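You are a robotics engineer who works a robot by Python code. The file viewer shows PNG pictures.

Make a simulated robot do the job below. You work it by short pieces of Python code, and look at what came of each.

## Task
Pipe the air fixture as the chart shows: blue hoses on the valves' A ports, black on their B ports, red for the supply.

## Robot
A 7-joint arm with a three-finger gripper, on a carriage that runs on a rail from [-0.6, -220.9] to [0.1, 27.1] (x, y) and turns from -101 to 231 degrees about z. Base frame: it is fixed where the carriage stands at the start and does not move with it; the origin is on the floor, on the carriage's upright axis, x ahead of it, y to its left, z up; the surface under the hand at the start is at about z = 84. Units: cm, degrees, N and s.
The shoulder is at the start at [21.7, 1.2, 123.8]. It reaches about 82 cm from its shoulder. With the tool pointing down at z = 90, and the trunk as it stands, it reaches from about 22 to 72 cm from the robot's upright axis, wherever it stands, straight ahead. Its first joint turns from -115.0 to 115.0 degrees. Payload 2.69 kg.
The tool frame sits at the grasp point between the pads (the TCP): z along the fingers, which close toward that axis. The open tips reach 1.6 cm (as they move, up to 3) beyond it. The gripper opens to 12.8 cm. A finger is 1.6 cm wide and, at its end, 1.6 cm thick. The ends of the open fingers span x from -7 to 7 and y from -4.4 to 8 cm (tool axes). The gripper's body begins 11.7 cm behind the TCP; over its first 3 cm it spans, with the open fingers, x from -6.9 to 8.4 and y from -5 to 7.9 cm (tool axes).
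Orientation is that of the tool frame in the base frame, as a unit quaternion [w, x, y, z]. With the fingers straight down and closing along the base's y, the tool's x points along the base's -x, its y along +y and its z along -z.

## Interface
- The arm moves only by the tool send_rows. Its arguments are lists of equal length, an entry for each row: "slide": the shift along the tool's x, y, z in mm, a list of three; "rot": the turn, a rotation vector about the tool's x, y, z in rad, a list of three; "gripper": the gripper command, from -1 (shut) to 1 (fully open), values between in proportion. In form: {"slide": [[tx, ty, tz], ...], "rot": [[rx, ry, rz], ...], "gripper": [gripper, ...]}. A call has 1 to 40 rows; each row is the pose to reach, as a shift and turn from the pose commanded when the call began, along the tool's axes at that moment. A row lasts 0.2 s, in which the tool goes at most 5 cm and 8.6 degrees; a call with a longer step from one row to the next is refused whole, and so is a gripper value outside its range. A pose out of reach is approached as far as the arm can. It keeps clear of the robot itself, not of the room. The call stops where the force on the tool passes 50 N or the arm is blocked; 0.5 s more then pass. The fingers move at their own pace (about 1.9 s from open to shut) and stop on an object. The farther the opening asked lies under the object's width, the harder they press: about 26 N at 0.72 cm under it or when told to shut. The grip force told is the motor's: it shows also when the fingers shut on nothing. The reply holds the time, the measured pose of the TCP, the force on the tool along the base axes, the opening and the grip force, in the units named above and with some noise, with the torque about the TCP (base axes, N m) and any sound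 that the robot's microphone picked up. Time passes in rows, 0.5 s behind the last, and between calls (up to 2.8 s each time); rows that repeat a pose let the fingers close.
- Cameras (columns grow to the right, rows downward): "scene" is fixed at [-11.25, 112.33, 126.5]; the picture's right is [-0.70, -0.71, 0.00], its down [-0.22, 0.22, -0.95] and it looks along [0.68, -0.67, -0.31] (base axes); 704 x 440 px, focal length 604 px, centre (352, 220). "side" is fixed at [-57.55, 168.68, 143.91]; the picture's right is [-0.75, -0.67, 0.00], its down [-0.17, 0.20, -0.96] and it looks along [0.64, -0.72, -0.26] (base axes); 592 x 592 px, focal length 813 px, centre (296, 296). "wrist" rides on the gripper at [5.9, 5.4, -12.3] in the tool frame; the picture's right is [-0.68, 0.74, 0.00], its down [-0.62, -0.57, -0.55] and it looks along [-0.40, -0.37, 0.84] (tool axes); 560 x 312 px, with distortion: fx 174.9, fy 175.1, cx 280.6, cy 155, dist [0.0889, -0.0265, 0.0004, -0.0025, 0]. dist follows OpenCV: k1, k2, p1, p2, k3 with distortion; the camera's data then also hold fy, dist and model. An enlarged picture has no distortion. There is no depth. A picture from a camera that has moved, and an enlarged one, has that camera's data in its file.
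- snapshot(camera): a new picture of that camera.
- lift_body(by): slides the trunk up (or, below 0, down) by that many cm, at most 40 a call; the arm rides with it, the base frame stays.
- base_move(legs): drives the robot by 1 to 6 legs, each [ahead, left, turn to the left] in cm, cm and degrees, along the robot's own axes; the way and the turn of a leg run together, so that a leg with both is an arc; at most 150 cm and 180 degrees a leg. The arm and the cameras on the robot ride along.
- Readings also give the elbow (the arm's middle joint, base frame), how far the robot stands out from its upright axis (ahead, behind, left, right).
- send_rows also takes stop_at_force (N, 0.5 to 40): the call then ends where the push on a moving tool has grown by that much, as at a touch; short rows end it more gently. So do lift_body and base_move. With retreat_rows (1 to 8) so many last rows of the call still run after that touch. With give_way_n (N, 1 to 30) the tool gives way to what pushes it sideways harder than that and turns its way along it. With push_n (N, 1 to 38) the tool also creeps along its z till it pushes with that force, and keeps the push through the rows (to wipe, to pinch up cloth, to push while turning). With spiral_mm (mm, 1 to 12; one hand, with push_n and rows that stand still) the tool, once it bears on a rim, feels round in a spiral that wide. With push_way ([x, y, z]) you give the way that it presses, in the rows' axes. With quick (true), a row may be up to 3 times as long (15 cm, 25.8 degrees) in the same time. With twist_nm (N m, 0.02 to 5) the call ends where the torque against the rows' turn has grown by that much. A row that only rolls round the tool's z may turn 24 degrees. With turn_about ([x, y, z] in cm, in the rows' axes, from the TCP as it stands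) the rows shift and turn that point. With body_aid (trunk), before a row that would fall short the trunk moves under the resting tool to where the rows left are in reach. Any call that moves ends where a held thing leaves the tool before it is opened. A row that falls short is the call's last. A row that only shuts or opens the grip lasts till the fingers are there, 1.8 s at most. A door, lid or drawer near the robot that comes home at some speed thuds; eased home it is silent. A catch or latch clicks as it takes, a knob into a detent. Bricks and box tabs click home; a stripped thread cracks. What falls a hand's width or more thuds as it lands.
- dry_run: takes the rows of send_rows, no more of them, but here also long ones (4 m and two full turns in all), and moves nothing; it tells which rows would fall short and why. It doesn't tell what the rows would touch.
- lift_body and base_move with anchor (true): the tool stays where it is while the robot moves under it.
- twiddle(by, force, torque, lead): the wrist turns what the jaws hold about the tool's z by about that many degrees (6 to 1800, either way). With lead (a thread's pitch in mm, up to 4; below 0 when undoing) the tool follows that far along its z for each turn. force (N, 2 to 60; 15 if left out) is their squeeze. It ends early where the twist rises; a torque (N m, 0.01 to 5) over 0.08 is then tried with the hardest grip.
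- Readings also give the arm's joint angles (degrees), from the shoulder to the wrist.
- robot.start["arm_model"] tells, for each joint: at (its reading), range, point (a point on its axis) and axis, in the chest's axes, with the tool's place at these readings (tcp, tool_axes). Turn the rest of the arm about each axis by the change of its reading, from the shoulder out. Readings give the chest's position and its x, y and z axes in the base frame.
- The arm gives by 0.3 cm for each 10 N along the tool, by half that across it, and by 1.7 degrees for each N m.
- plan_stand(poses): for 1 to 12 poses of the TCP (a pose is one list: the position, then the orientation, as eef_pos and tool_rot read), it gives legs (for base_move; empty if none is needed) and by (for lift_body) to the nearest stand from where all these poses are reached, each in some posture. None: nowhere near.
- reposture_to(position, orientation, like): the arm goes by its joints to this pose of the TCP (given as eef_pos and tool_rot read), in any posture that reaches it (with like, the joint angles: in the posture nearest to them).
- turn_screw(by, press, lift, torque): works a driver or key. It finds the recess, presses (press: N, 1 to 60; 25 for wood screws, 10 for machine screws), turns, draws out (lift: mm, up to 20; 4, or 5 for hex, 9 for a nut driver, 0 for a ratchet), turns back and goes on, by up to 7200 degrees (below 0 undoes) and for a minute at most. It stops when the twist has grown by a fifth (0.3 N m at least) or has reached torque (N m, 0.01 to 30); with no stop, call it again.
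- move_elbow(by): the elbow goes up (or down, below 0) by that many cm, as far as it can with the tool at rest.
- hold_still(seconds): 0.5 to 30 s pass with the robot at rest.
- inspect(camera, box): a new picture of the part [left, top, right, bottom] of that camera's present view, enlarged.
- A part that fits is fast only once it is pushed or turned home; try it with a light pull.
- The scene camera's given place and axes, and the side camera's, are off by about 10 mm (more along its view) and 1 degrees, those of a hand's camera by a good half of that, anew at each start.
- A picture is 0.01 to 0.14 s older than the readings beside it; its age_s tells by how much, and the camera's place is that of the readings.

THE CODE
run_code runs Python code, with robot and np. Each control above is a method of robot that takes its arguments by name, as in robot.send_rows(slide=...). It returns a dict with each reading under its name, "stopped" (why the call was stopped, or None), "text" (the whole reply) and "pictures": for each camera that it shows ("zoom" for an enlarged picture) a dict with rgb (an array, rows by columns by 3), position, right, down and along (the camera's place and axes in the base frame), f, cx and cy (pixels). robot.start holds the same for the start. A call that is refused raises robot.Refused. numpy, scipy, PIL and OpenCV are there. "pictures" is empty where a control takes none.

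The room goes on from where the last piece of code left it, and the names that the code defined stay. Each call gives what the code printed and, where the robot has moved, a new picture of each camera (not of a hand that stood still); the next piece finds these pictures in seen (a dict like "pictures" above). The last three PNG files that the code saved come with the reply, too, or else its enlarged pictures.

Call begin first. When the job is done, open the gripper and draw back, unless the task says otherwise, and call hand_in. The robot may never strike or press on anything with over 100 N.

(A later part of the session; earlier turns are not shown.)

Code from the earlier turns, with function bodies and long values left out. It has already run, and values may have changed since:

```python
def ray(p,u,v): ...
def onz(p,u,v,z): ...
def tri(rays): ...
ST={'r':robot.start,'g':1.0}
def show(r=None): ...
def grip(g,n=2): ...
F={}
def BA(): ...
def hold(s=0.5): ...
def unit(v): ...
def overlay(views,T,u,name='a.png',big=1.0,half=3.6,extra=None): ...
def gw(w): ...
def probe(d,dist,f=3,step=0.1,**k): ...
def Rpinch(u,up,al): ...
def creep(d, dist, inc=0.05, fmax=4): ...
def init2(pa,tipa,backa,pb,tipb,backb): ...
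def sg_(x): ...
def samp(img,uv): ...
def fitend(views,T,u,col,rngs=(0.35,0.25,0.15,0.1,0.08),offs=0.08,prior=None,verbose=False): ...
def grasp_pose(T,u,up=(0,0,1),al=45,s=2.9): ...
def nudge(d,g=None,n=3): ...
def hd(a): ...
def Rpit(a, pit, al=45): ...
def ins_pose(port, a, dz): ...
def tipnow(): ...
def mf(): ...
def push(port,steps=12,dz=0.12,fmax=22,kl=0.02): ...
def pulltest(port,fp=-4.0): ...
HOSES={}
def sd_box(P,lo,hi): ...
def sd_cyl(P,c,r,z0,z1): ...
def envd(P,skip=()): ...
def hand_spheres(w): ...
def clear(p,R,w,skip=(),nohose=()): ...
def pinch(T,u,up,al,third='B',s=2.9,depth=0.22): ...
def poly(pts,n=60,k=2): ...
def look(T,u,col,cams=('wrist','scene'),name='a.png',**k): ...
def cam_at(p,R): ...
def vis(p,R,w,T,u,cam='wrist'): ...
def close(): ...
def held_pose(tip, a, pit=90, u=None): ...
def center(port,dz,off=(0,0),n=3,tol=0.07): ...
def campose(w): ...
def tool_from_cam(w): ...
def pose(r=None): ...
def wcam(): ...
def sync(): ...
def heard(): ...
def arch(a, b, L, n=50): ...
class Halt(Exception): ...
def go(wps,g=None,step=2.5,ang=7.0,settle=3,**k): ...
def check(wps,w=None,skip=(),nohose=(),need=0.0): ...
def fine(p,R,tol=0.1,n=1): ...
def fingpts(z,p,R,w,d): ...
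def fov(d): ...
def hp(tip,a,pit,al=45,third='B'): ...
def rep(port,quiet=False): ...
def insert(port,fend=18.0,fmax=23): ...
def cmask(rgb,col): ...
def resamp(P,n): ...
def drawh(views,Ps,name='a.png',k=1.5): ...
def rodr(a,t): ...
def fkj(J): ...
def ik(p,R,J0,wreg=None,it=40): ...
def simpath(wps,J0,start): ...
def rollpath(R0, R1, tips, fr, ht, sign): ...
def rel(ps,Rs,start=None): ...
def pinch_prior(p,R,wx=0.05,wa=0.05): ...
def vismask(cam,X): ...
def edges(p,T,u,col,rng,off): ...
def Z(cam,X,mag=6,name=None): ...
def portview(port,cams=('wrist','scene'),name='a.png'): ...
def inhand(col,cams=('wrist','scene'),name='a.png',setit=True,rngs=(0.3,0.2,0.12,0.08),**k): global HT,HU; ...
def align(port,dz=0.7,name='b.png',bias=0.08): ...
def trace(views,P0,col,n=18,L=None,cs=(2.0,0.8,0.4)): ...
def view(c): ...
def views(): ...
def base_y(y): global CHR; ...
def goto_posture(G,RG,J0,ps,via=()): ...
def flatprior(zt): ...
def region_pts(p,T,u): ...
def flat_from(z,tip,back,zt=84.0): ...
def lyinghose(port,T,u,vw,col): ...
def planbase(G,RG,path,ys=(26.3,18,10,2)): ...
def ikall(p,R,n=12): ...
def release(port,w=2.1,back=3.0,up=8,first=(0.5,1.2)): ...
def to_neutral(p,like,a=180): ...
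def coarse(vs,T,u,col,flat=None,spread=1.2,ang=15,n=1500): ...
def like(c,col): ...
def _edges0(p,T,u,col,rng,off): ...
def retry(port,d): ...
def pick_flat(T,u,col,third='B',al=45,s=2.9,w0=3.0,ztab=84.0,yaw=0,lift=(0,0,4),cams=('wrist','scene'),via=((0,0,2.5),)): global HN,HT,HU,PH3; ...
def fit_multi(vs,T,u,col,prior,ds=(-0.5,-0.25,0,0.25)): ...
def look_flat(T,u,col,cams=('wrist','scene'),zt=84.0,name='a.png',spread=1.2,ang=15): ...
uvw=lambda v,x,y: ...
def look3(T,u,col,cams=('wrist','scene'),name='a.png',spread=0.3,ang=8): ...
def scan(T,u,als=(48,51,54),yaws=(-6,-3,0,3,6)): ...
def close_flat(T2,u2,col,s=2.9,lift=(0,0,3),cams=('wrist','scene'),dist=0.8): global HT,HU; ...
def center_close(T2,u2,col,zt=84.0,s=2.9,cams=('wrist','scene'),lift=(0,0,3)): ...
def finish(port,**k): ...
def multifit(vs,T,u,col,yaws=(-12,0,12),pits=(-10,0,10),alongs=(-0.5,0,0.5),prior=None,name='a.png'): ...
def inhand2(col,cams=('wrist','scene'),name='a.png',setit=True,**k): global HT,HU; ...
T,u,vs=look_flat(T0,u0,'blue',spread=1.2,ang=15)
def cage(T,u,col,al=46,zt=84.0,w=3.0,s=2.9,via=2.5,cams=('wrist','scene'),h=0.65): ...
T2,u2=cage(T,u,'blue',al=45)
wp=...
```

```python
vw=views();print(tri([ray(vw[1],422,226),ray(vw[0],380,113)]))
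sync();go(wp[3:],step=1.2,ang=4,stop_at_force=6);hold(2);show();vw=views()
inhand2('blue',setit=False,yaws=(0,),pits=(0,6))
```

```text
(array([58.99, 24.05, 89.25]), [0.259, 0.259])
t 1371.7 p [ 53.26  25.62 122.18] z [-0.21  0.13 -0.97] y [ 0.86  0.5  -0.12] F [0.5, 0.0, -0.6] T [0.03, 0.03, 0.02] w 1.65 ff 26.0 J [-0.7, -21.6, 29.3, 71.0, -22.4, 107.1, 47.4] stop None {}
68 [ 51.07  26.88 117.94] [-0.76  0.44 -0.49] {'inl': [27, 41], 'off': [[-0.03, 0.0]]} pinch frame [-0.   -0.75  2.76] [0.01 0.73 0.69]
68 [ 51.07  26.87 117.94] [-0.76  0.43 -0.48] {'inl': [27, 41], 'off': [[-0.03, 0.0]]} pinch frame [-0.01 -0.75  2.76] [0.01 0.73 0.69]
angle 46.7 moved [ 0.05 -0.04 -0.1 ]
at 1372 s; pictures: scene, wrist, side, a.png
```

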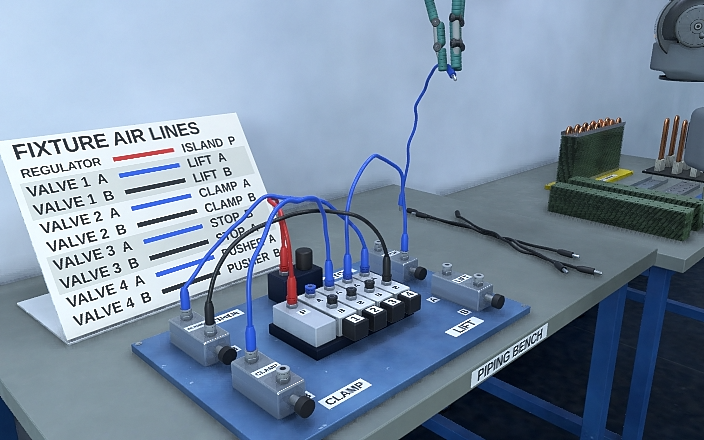

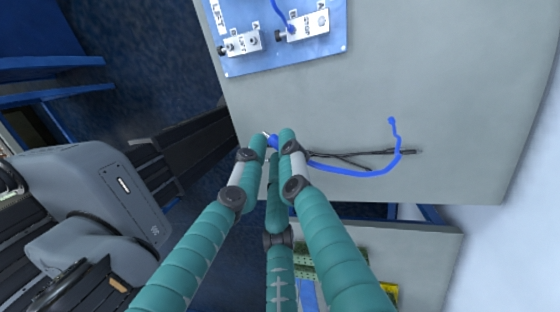

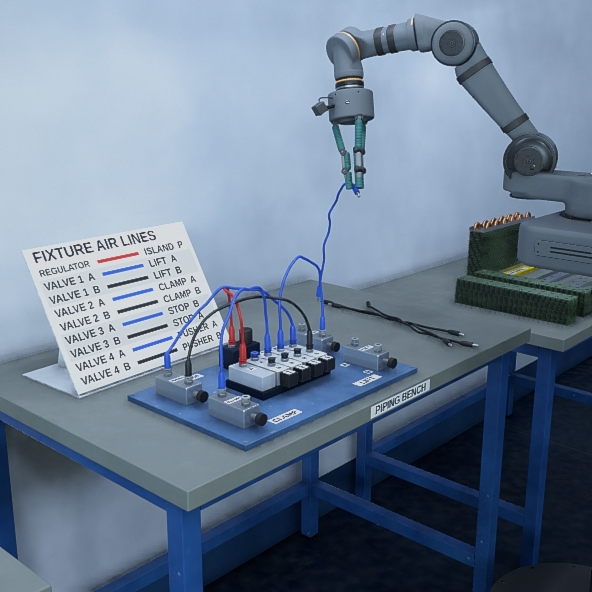

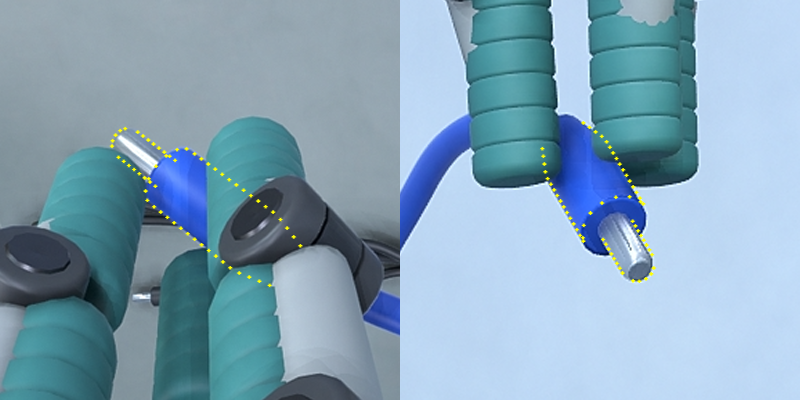

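```python
print(tri([ray(vw[1],400.5,212),ray(vw[0],391,118)]))
inhand2('blue',yaws=(0,),pits=(0,))
wp=[held_pose([52,24,113],145,30),held_pose([47,31,110],145,40),held_pose([43,37,103],150,65),held_pose(F['LIFTA']+[0,0,5],160,90),held_pose(F['LIFTA']+[0,0,1.8],160,90)]
print([simpath(wp[:k],ST['r']['joint angles'],pose()) for k in (3,5)]);check(wp+[held_pose(F['LIFTA']-[0,0,2],160,90)],1.65,need=-1)
go(wp,step=1.0,ang=4,stop_at_force=6);hold();show()
inhand2('blue',setit=False,yaws=(0,),pits=(0,6))
```

```text
(array([71.14, 17.14, 88.02]), [0.169, 0.169])
68 [ 51.08  26.88 117.94] [-0.76  0.43 -0.49] {'inl': [27, 41], 'off': [[-0.02, 0.0]]} pinch frame [-0.01 -0.75  2.76] [0.01 0.73 0.69]
angle 46.7 moved [ 0.05 -0.04 -0.1 ]
[(0.0, 30, array([-25., -41.,  25., 117., -46.,  51., 137.])), (0.0, 2, array([ -7., -85.,  62.,  97., -73.,  66., 169.]))]
path clear [(-0.02, 'LIFT'), (10.2, 'LIFTrod'), (5.7, '3A', 'finger')] | every row is in reach
t 1390.2 p [39.5  39.71 96.53] z [ 0.68 -0.23 -0.69] y [0.61 0.7  0.37] F [0.7, -0.3, 0.1] T [0.0, -0.01, -0.03] w 1.65 ff 26.3 J [-11.4, -79.7, 61.7, 101.3, -73.8, 63.2, 173.6] stop None {}
59 [41.8  38.87 92.18] [-0.03  0.   -1.  ] {'inl': [28, 31], 'off': [[-0.03, 0.02]]} pinch frame [ 0.01 -0.77  2.82] [0.01 0.74 0.67]
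59 [41.8  38.87 92.18] [-0.03  0.   -1.  ] {'inl': [28, 31], 'off': [[-0.04, 0.02]]} pinch frame [ 0.01 -0.77  2.82] [0.01 0.74 0.67]
angle 48.1 moved [ 0.02 -0.04  0.01]
at 1392 s; pictures: scene, wrist, side, a.png
```

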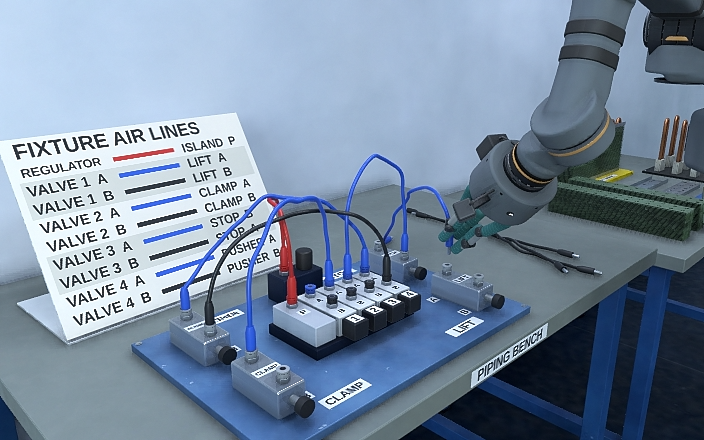

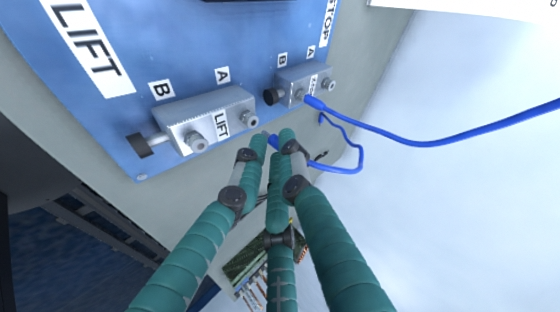

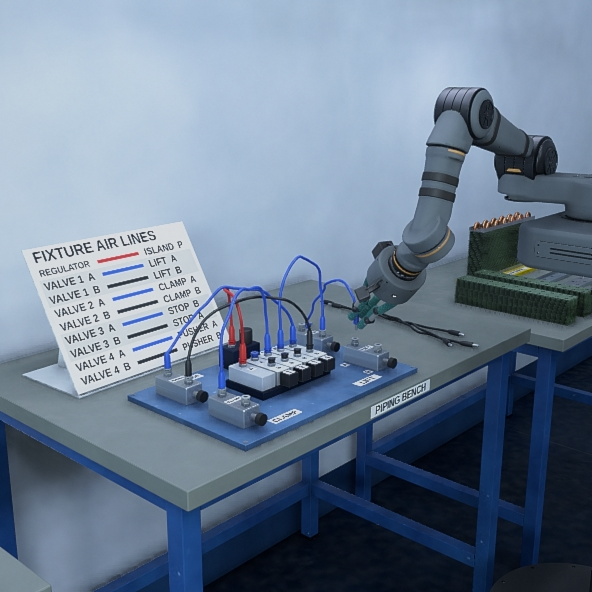

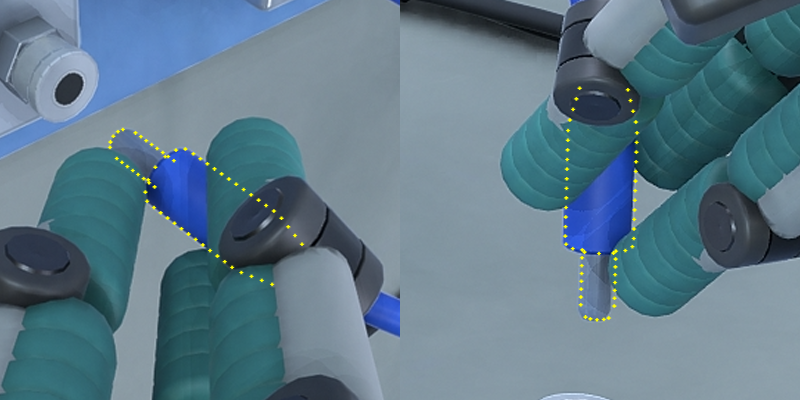

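```python
ST['r']=robot.move_elbow(by=-6);hold();show()
vw=views();X=onz(vw[0],322,118,84.6);print(X)
zs=[Z(c,X,4 if c=='wrist' else 6) for c in ('wrist','scene','side')];_=overlay(zs,X,np.array([1,0,0.]),'a.png',half=8)
```

```text
t 1394.9 p [39.64 39.88 96.42] z [ 0.68 -0.24 -0.69] y [0.61 0.7  0.37] F [0.4, 0.6, 0.2] T [-0.01, -0.01, -0.06] w 1.65 ff 25.9 J [21.9, -111.7, 71.1, 68.4, -70.2, 80.7, 146.2] stop None {}
[67.82 25.35 84.6 ]
at 1398 s; pictures: scene, wrist, side, a.png
```

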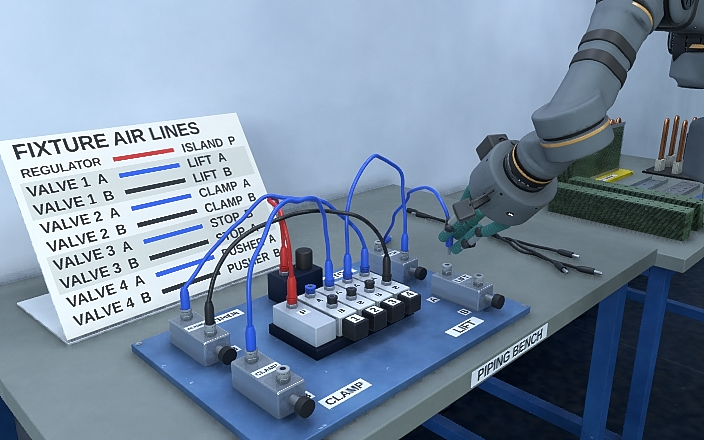

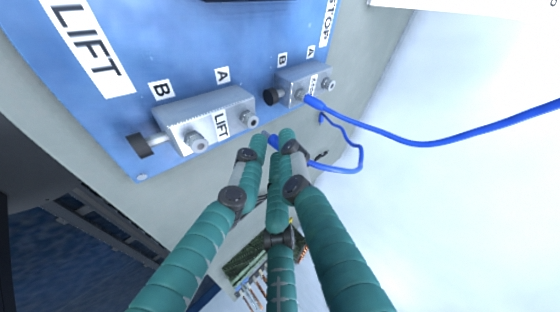

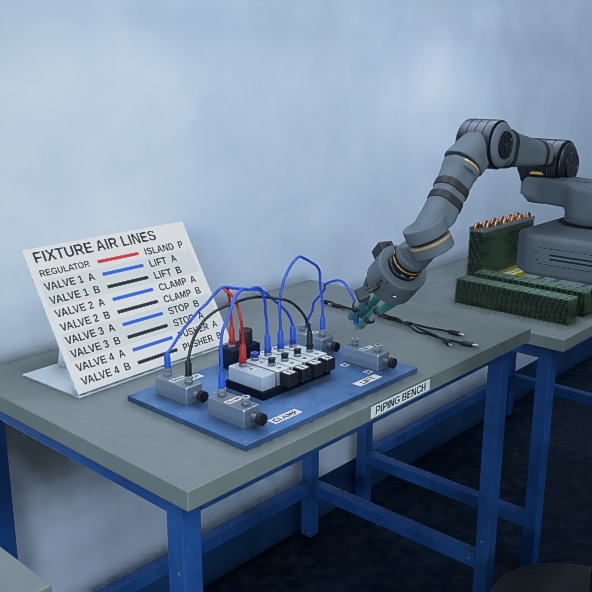

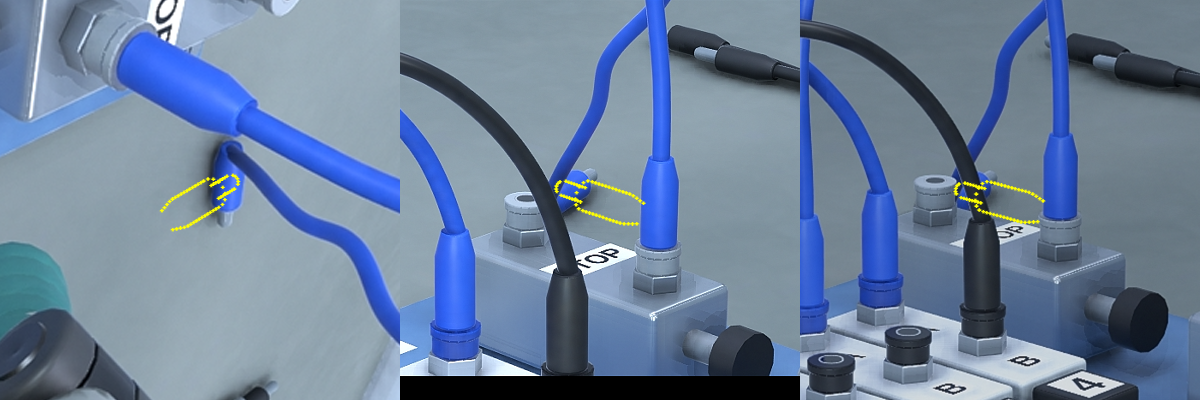

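```python
align('LIFTA');snap=insert('LIFTA');_=portview('LIFTA')
```

```text
hole off [-0.07  0.06  0.  ] 81.0 True correct by [-0.1  -0.11  0.  ] dz 0.63
hole off [-0.1  -0.02  0.  ] 62.3 True correct by [0.   0.03 0.  ] dz 0.62
  d -0.08 xy 0.11 -0.20 F 0.3 -0.1 0.8 w 1.65  
  d 0.13 xy 0.04 -0.16 F 0.4 -0.4 4.7 w 1.65  
  d 0.31 xy 0.03 -0.04 F 0.2 2.3 2.0 w 1.65  
  d 0.48 xy 0.04 0.06 F 0.0 1.7 5.0 w 1.65  
  d 0.65 xy 0.08 0.05 F 0.8 1.1 3.8 w 1.65  
  d 0.81 xy -0.00 0.02 F -0.7 0.4 7.4 w 1.65  
  d 0.82 xy 0.10 0.01 F -0.5 0.2 9.4 w 1.65  
  d 0.82 xy 0.13 0.07 F -0.9 1.1 12.9 w 1.65  
  d 0.87 xy 0.12 0.07 F -0.2 0.2 14.9 w 1.65  
  d 1.28 xy 0.05 -0.01 F 0.8 -0.7 12.4 w 1.65 ['heard: snap'] 
  d 1.29 xy 0.11 0.04 F -0.8 -0.1 12.0 w 1.65  
  d 1.33 xy 0.10 0.05 F -0.1 -0.2 14.8 w 1.65  
  d 1.32 xy 0.13 0.03 F 1.5 0.8 18.5 w 1.65  
  d 1.56 xy 0.03 -0.08 F 1.5 0.8 18.5 w 1.65  
SNAP True
tip-port [ 0.03 -0.08 -1.56] u [ 0.01  0.   -1.  ]
at 1424 s; pictures: scene, wrist, side, b.png, a.png
```

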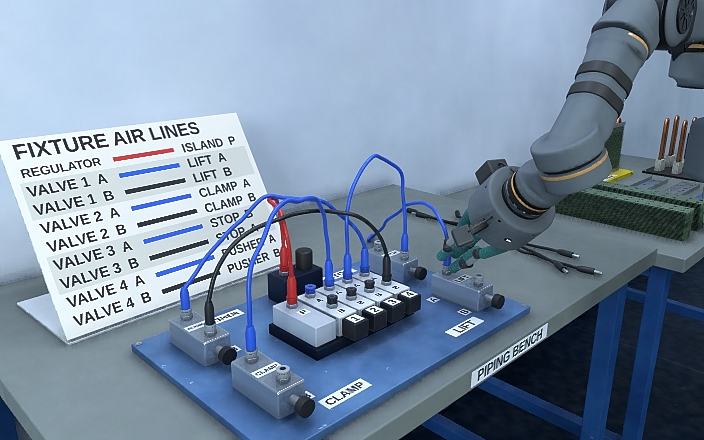

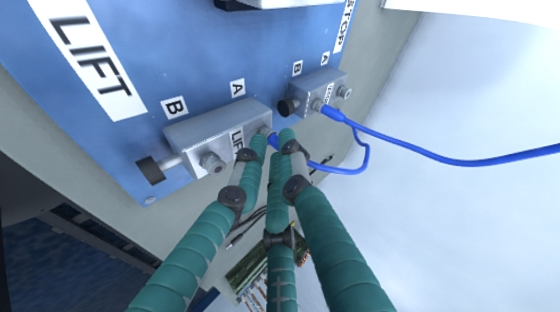

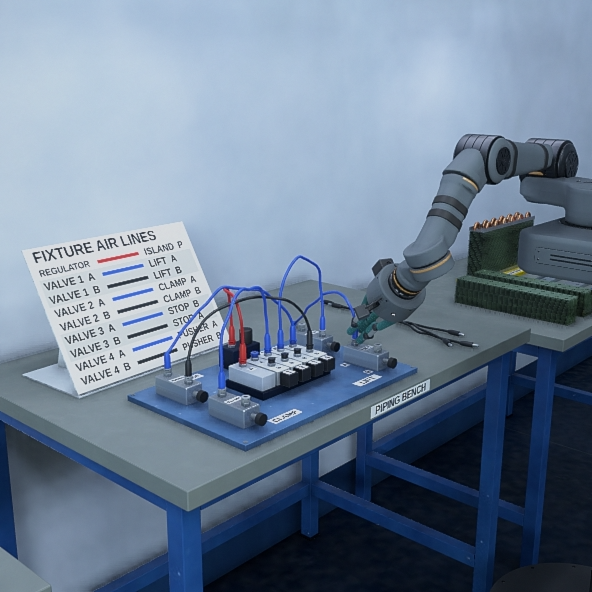

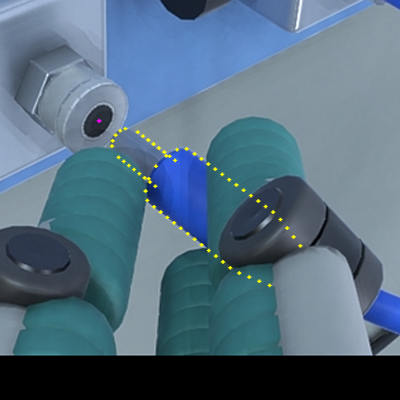

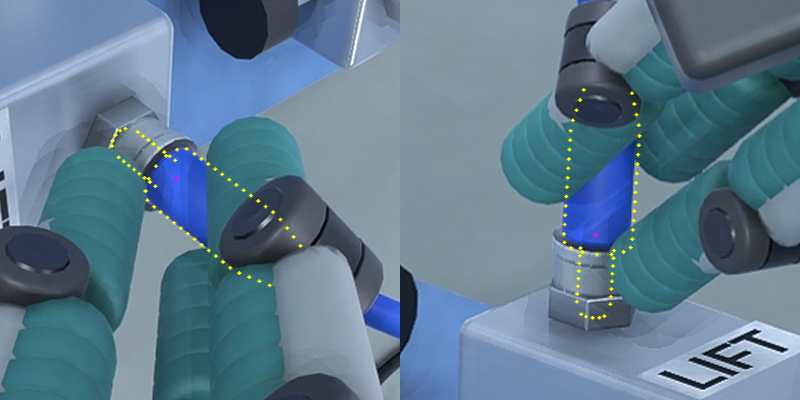

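```python
if finish('LIFTA'):
    wp=[hp([40,34,106],175,65),hp([52,24,106],215,45),hp([64,20,100],255,30)]
    print(simpath(wp,ST['r']['joint angles'],pose()));check(wp,3.0)
    go(wp,g=gw(3.0),step=2,ang=6,stop_at_force=6);hold();vw=views()
    X=np.array([68.5,25,84.6]);zs=[Z(c,X,3 if c=='wrist' else 6) for c in ('wrist','scene','side')];_=overlay(zs,X+[0,-2,0],np.array([0,-1,0.]),'b.png',half=7)
```

```text
d 1.33 xy 0.11 0.03 F -0.8 0.0 10.6 w 1.65  
  d 1.32 xy 0.10 0.03 F -0.4 0.2 2.9 w 1.65  
  d 1.32 xy 0.03 0.01 F -2.5 1.0 -3.2 w 1.65  
  d 1.32 xy 0.03 0.01 F -1.6 0.7 -6.9 w 1.65  
path clear [(0.82, 'fLIFTA'), (11.4, 'fLIFTB'), (7.8, '3A', 'finger')] | every row is in reach
t 1435.5 p [ 35.57  41.11 104.79] z [ 0.68 -0.24 -0.69] y [0.61 0.7  0.36] F [0.4, 0.5, -0.2] T [0.02, 0.0, 0.0] w 2.08 ff 0.1 J [16.2, -111.6, 59.6, 71.4, -69.6, 92.3, 138.1] stop None {}
(0.01, 17, array([  0., -28.,  64.,  44., -41.,  99., -45.]))
path clear [(9.79, 'sLIFTA'), (22.9, 's4B'), (9.5, '3A', 'finger')] | every row is in reach
at 1453 s; pictures: scene, wrist, side, b.png
```

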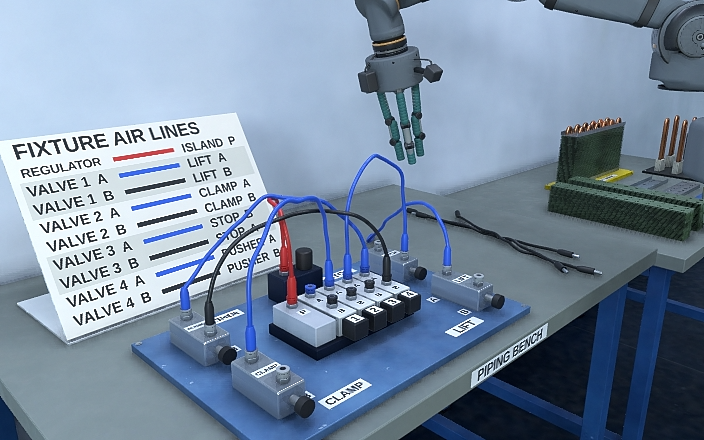

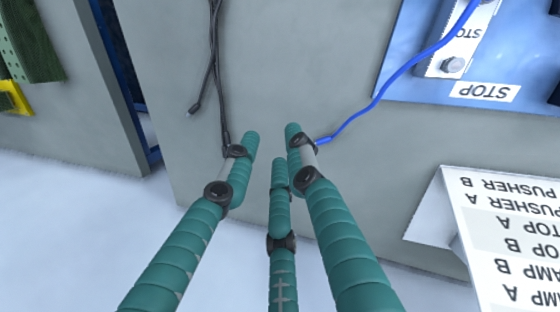

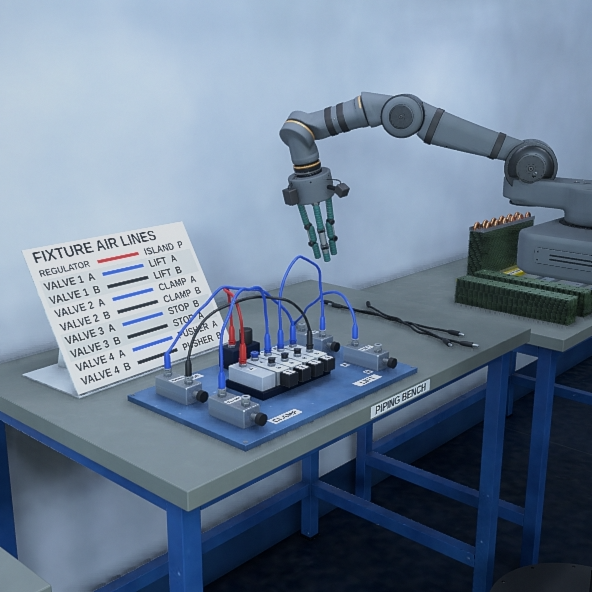

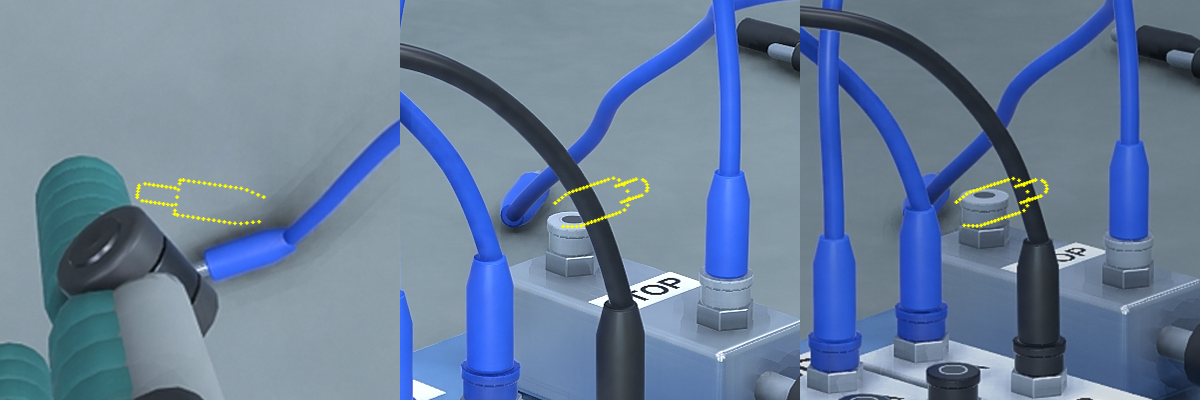

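```python
B=onz(vw[0],331,139.3,84.6);S=onz(vw[0],316,144.3,84.6);u0=unit(S-B);T0=B+4.4*u0;print(B,S,T0,u0);a0=np.degrees(np.arctan2(u0[1],u0[0]))%360
wp=[hp(T0+[0,0,8.5],a0,20)];print(simpath(wp,ST['r']['joint angles'],pose()));check(wp,3.0)
go(wp,step=1.5,ang=5,stop_at_force=6);hold()
T,u,vs=look_flat(T0,u0,'blue',spread=0.8,ang=12)
vw2=views();HOSES['1A']=lyinghose('LIFTA',T,u,[vw[0]]+vw2,'blue');drawh([vw[0],vw2[1]],[HOSES['1A'][::2]],'b.png')
for al in (44,50,56,62):
    G,RG=pinch(T,u,[0,0,1],al,'B');print(al,clear(G+[0,0,0.6],RG,3.0),clear(G,RG,1.6))
```

```text
[69.76 28.39 84.6 ] [71.24 25.85 84.6 ] [71.98 24.59 84.6 ] [ 0.5  -0.86  0.  ]
(0.0, 33, array([-11., -22.,  78.,  35., -51.,  83., -71.]))
path clear [(9.48, 'table'), (15.6, 'fSTOPA'), (11.9, '3A', 'body')] | every row is in reach
coarse 0.78
tip [71.67 24.42 84.7 ] u [ 0.49 -0.87  0.  ] {'inl': [42, 28], 'off': [[-0.05, -0.11]]}
44 ((0.4, 'table'), (2.4, 'fSTOPA'), (-0.6, '1A', 'finger')) ((0.05, 'table'), (2.0, 'fSTOPA'), (-0.6, '1A', 'finger'))
50 ((0.47, 'table'), (3.7, 'fSTOPA'), (-0.2, '1A', 'finger')) ((0.1, 'table'), (3.3, 'fSTOPA'), (-0.4, '1A', 'finger'))
56 ((0.55, 'table'), (5.2, 'fSTOPA'), (-0.0, '1A', 'finger')) ((0.15, 'table'), (4.7, 'fSTOPA'), (-0.2, '1A', 'finger'))
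62 ((0.63, 'table'), (6.8, 'fSTOPA'), (0.3, '1A', 'finger')) ((0.2, 'table'), (6.3, 'fSTOPA'), (0.1, '1A', 'finger'))
at 1458 s; pictures: scene, wrist, side, a.png, b.png
```

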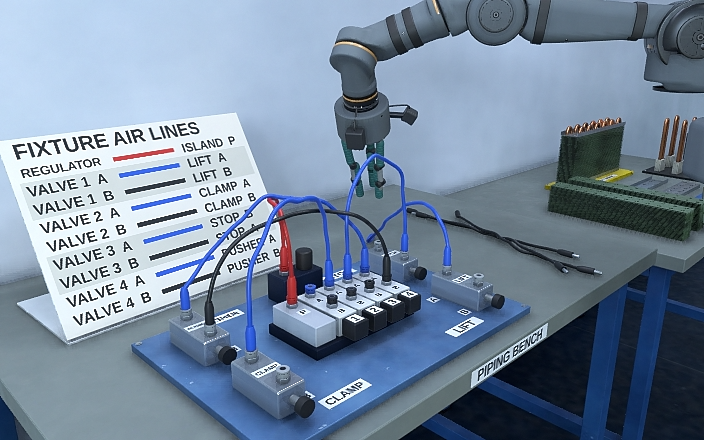

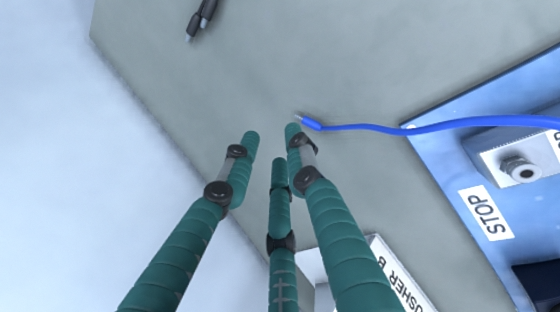

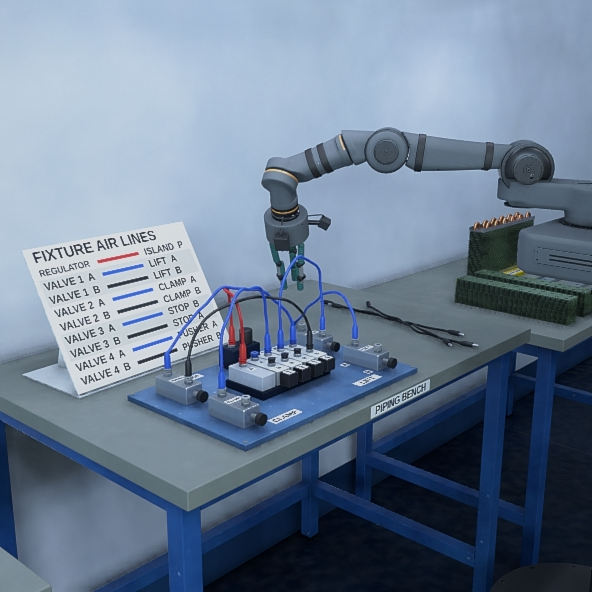

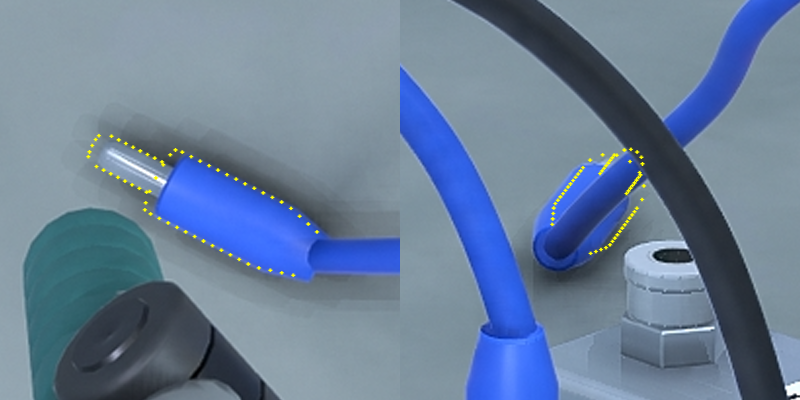

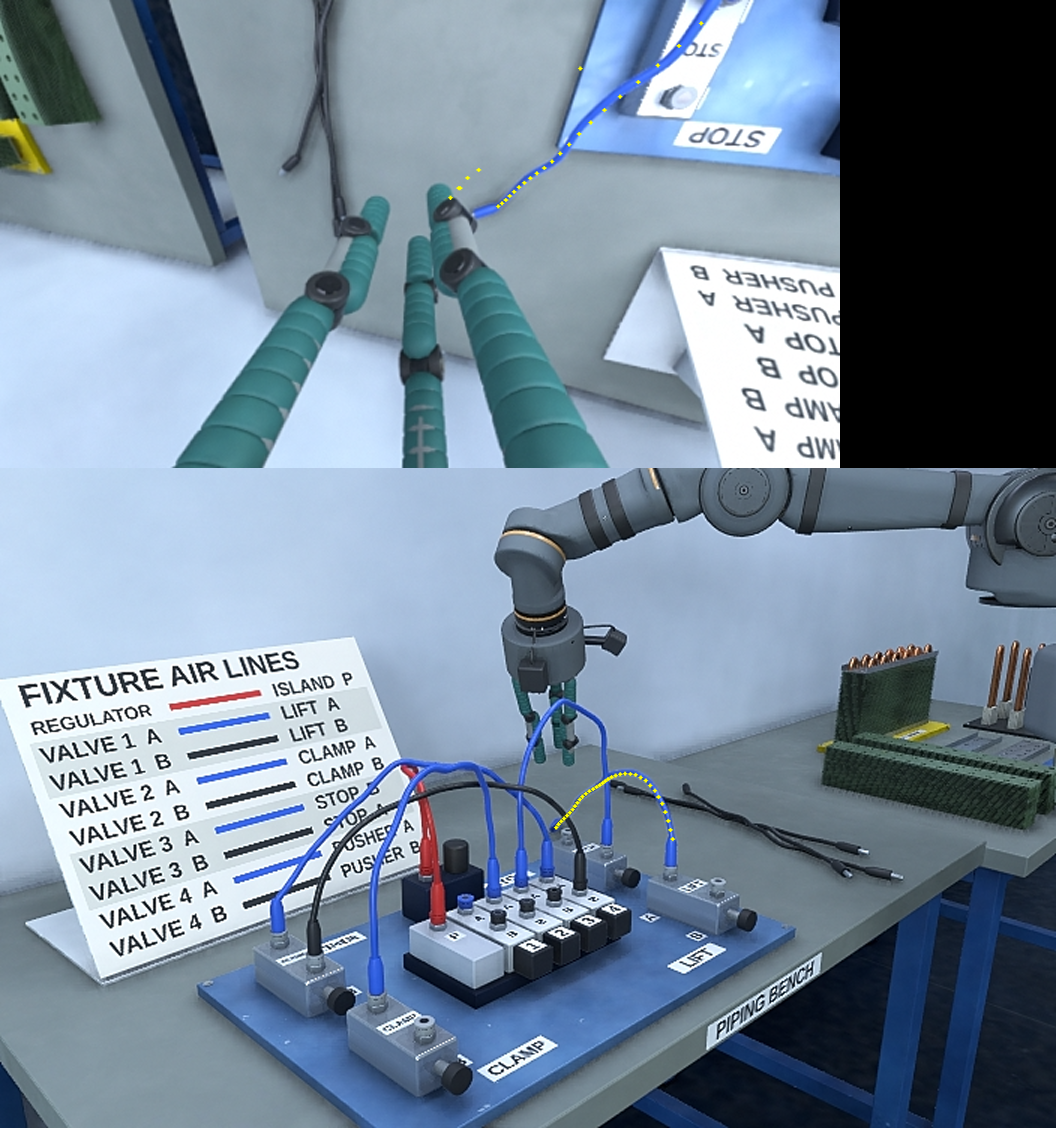

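```python
T,u=multifit(vs[:1],T,u,'blue',yaws=(-5,0,5),pits=(0,),alongs=(-0.4,0),prior=flatprior(84.0),name='a.png')
T2,u2=cage(T,u,'blue',al=66,w=2.6,s=2.5,cams=('wrist',))
```

```text
58 [71.62 24.61 84.59] [ 0.5  -0.87 -0.01] {'inl': [58], 'off': []} pinch frame [-0.33 -5.25 11.06] [-0.01  0.9   0.43]
58 [71.62 24.61 84.58] [ 0.5  -0.87 -0.01] {'inl': [58], 'off': []} pinch frame [-0.32 -5.25 11.06] [-0.01  0.9   0.44]
58 [71.62 24.61 84.58] [ 0.5  -0.87 -0.01] {'inl': [58], 'off': []} pinch frame [-0.33 -5.25 11.06] [-0.01  0.9   0.44]
path clear [(0.7, 'table'), (8.0, 'fSTOPA'), (0.7, '1A', 'finger')] | every row is in reach
35 [71.71 24.75 84.62] [ 0.5  -0.87  0.  ] {'inl': [35], 'off': []} pinch frame [ 0.14 -1.17  3.22] [-0.    0.92  0.4 ]
35 [71.71 24.76 84.62] [ 0.5  -0.87  0.  ] {'inl': [35], 'off': []} pinch frame [ 0.14 -1.17  3.22] [-0.    0.92  0.4 ]
24 [71.97 24.32 84.61] [ 0.5  -0.87  0.  ] {'inl': [24], 'off': []} pinch frame [ 0.14 -0.7   3.43] [0.   0.92 0.4 ]
at 1463 s; pictures: scene, wrist, side, a.png, b.png
```

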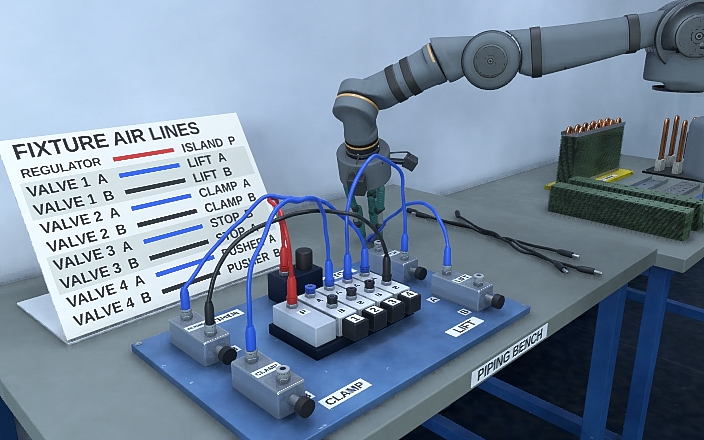

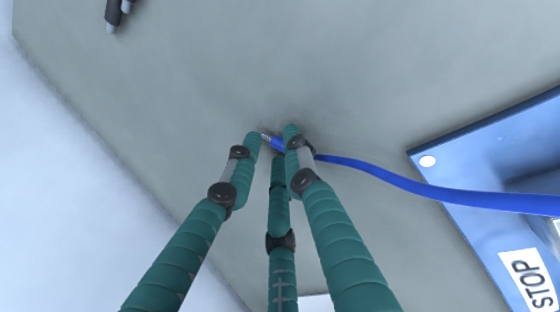

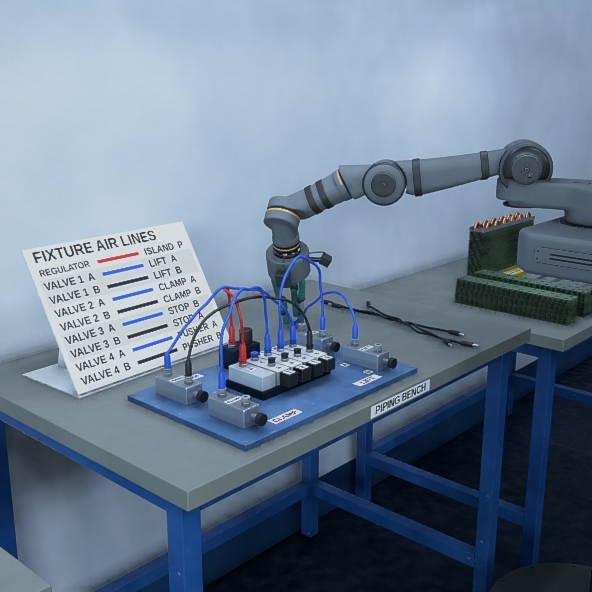

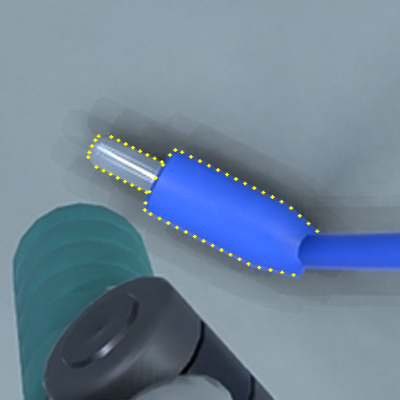

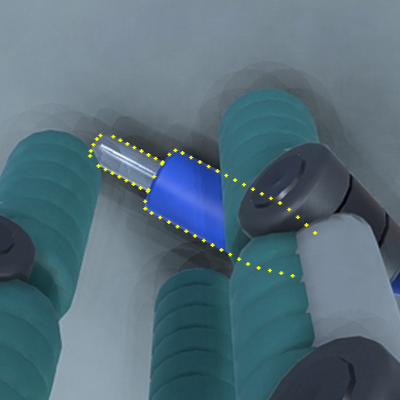

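```python
im=center_close(T2,u2,'blue',s=2.6,cams=('wrist',),lift=(0,0,1.5))
HOSES.pop('1A')
wp=[held_pose([69,18,86.5],305,2),held_pose([64.5,13,86.2],311,2),held_pose([64.5,13,85.05],311,2)]
check(wp,1.6);go(wp,step=0.8,ang=4,stop_at_force=5);hold();show()
inhand2('blue',name='b.png',yaws=(0,),pits=(0,-5))
```

```text
centre by [ 0.19 -0.05  0.  ] height 0.6312348752578316
touch [70.15 27.22 87.27] [ 0.04 -0.25  2.46]
t 1470.0 p [70.27 27.26 87.31] z [ 0.2  -0.35 -0.92] y [-0.98 -0.04 -0.2 ] F [0.3, -0.6, 0.3] T [-0.03, 0.0, 0.02] w 1.61 ff 23.1 J [-18.6, -11.7, 93.2, 23.8, -48.1, 77.6, -69.8] stop None {}
tip [71.7  24.54 85.91] u [ 0.5  -0.86 -0.04] {'inl': [19], 'off': []} | pinch pt [ 0.   -0.98  2.43] u [0.   0.9  0.44] angle 63.9 moved [ 0.03 -0.04  0.08]
path clear [(0.51, 'table'), (8.7, 'fSTOPA'), (10.1, '3A', 'body')] | every row is in reach
t 1478.7 p [62.61 15.48 87.72] z [ 0.26 -0.31 -0.91] y [-0.96 -0.22 -0.2 ] F [-0.3, 0.1, -0.5] T [-0.01, -0.02, -0.01] w 1.61 ff 22.9 J [31.7, -67.7, 71.1, 74.0, -51.3, 46.9, -45.3] stop None {}
42 [64.62 13.07 85.19] [ 0.64 -0.77  0.  ] {'inl': [18, 24], 'off': [[-0.02, 0.05]]} pinch frame [ 0.03 -0.98  2.48] [-0.01  0.91  0.41]
40 [64.62 13.07 85.18] [ 0.64 -0.77  0.  ] {'inl': [19, 21], 'off': [[-0.02, 0.05]]} pinch frame [ 0.03 -0.98  2.48] [-0.01  0.91  0.41]
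angle 65.9 moved [ 0.05 -0.01 -0.05]
at 1479 s; pictures: scene, wrist, side, a.png, b.png
```

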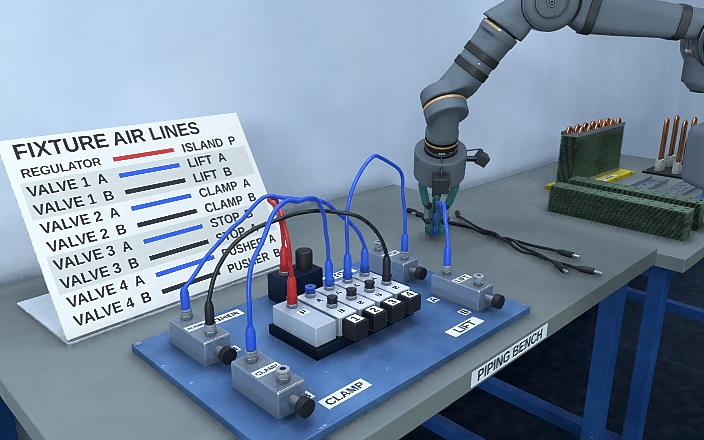

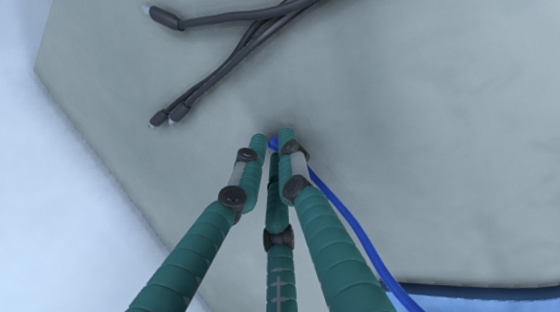

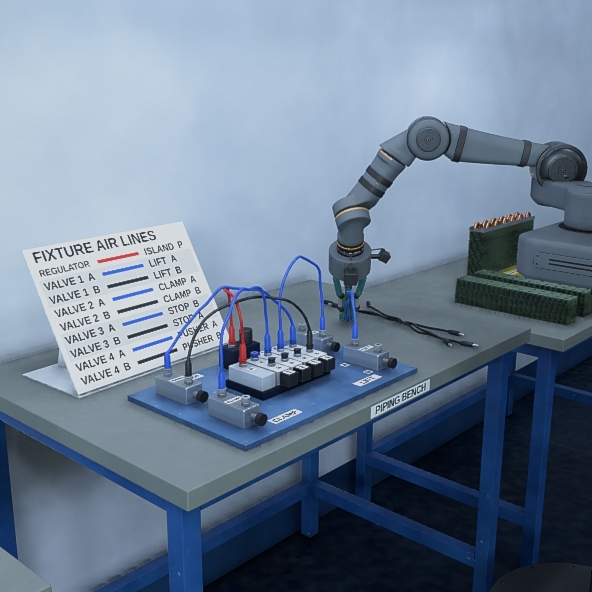

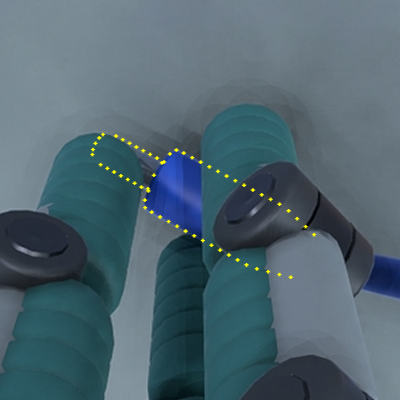

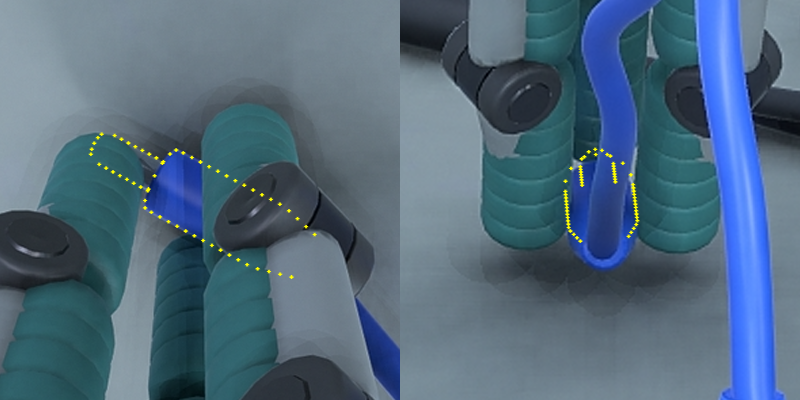

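```python
def retilt(col,zt=84.0,al=44,s=2.95,cams=('wrist','scene'),al0=65,s0=2.6):
    probe([0,0,-1],0.8,2.0,0.06);nudge([0,0,0.12]);sync();T,u=tipnow();grip(gw(2.05),2);hold()
    T[2]=zt+0.6;u=unit([u[0],u[1],0])
    wp=[(lambda g:(g[0]+[0,0,0.28],g[1]))(pinch(T,u,[0,0,1],a,'B',ss)) for a,ss in zip(np.linspace(al0,al,5),np.linspace(s0,s,5))]
    check(wp,2.05);go(wp,step=0.3,ang=2,stop_at_force=4);hold(0.5);show()
    vs=[Z(c,T-2.2*u,4 if c=='wrist' else 6) for c in cams]
    return multifit(vs,T,u,col,yaws=(-9,0,9),pits=(0,),alongs=(-0.6,0,0.6),prior=flatprior(zt))
T2,u2=retilt('blue')
```

```text
path clear [(0.17, 'table'), (6.6, 'table'), (4.6, '3A', 'body')] | every row is in reach
t 1487.7 p [61.9  16.44 87.31] z [ 0.47 -0.55 -0.69] y [-0.88 -0.29 -0.36] F [0.1, -0.2, -0.2] T [0.02, -0.02, -0.02] w 2.07 ff 0.0 J [26.8, -75.2, 81.6, 68.4, -76.6, 66.7, -24.0] stop None {}
56 [64.4  13.34 84.63] [ 0.63 -0.78  0.01] {'inl': [28, 28], 'off': [[0.0, -0.01]]} pinch frame [-0.06 -1.06  2.7 ] [-0.02  0.7   0.71]
55 [64.39 13.34 84.64] [ 0.63 -0.78  0.01] {'inl': [27, 28], 'off': [[-0.0, -0.01]]} pinch frame [-0.06 -1.06  2.7 ] [-0.02  0.7   0.71]
37 [64.46 13.37 84.69] [ 0.65 -0.76  0.02] {'inl': [12, 25], 'off': [[-0.02, -0.06]]} pinch frame [-0.08 -1.04  2.7 ] [0.01 0.71 0.7 ]
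at 1488 s; pictures: scene, wrist, side, a.png
```

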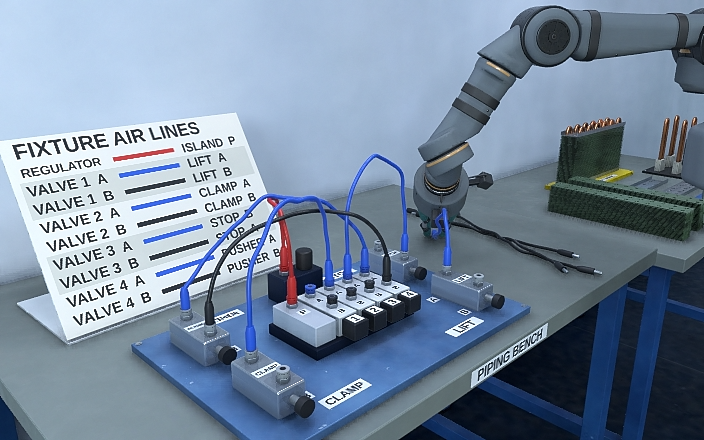

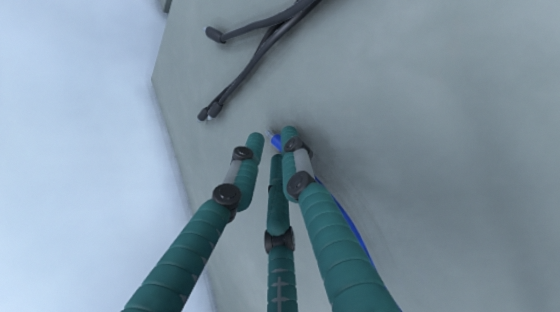

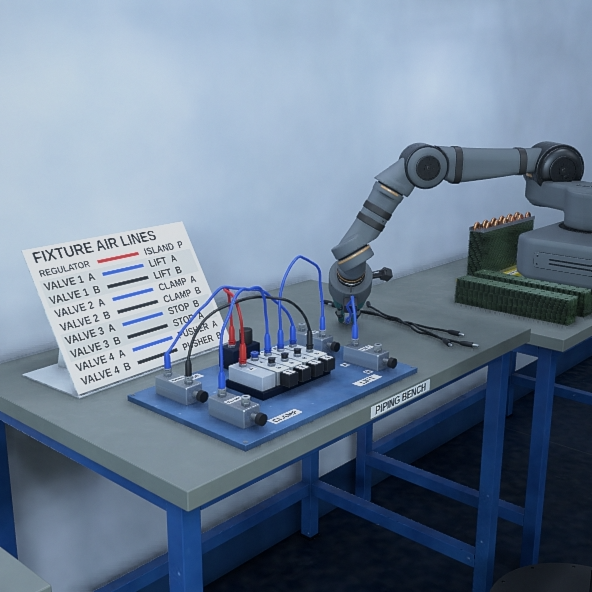

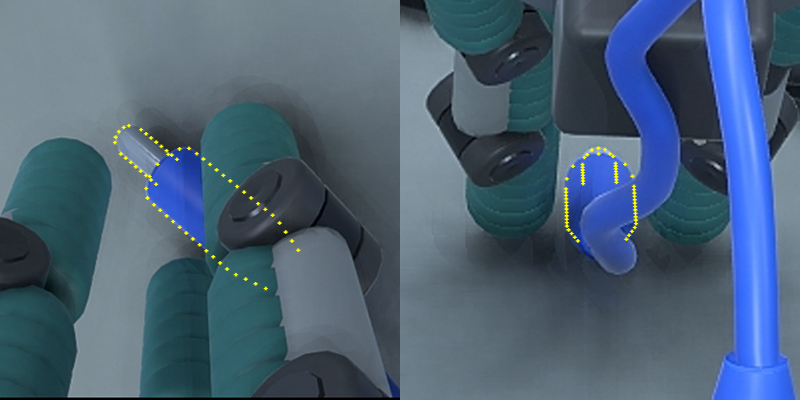

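```python
im=center_close(T2,u2,'blue',s=2.95,lift=(-1,1,4))
```

```text
centre by [-0.21  0.17  0.  ] height 0.1990174388986503
touch [61.54 16.32 87.16] [ 0.51 -0.3   2.87]
t 1492.1 p [61.62 16.7  87.14] z [ 0.46 -0.55 -0.69] y [-0.89 -0.29 -0.36] F [0.1, -0.2, -0.1] T [0.07, 0.01, -0.01] w 1.58 ff 25.8 J [26.2, -74.9, 81.9, 68.3, -76.3, 66.9, -24.1] stop None {}
tip [63.3  14.21 88.52] u [ 0.63 -0.78 -0.01] {'inl': [25, 16], 'off': [[-0.05, 0.02]]} | pinch pt [ 0.03 -0.91  2.75] u [-0.01  0.69  0.73] angle 43.5 moved [-0.06 -0.01  0.01]
at 1494 s; pictures: scene, wrist, side, a.png
```

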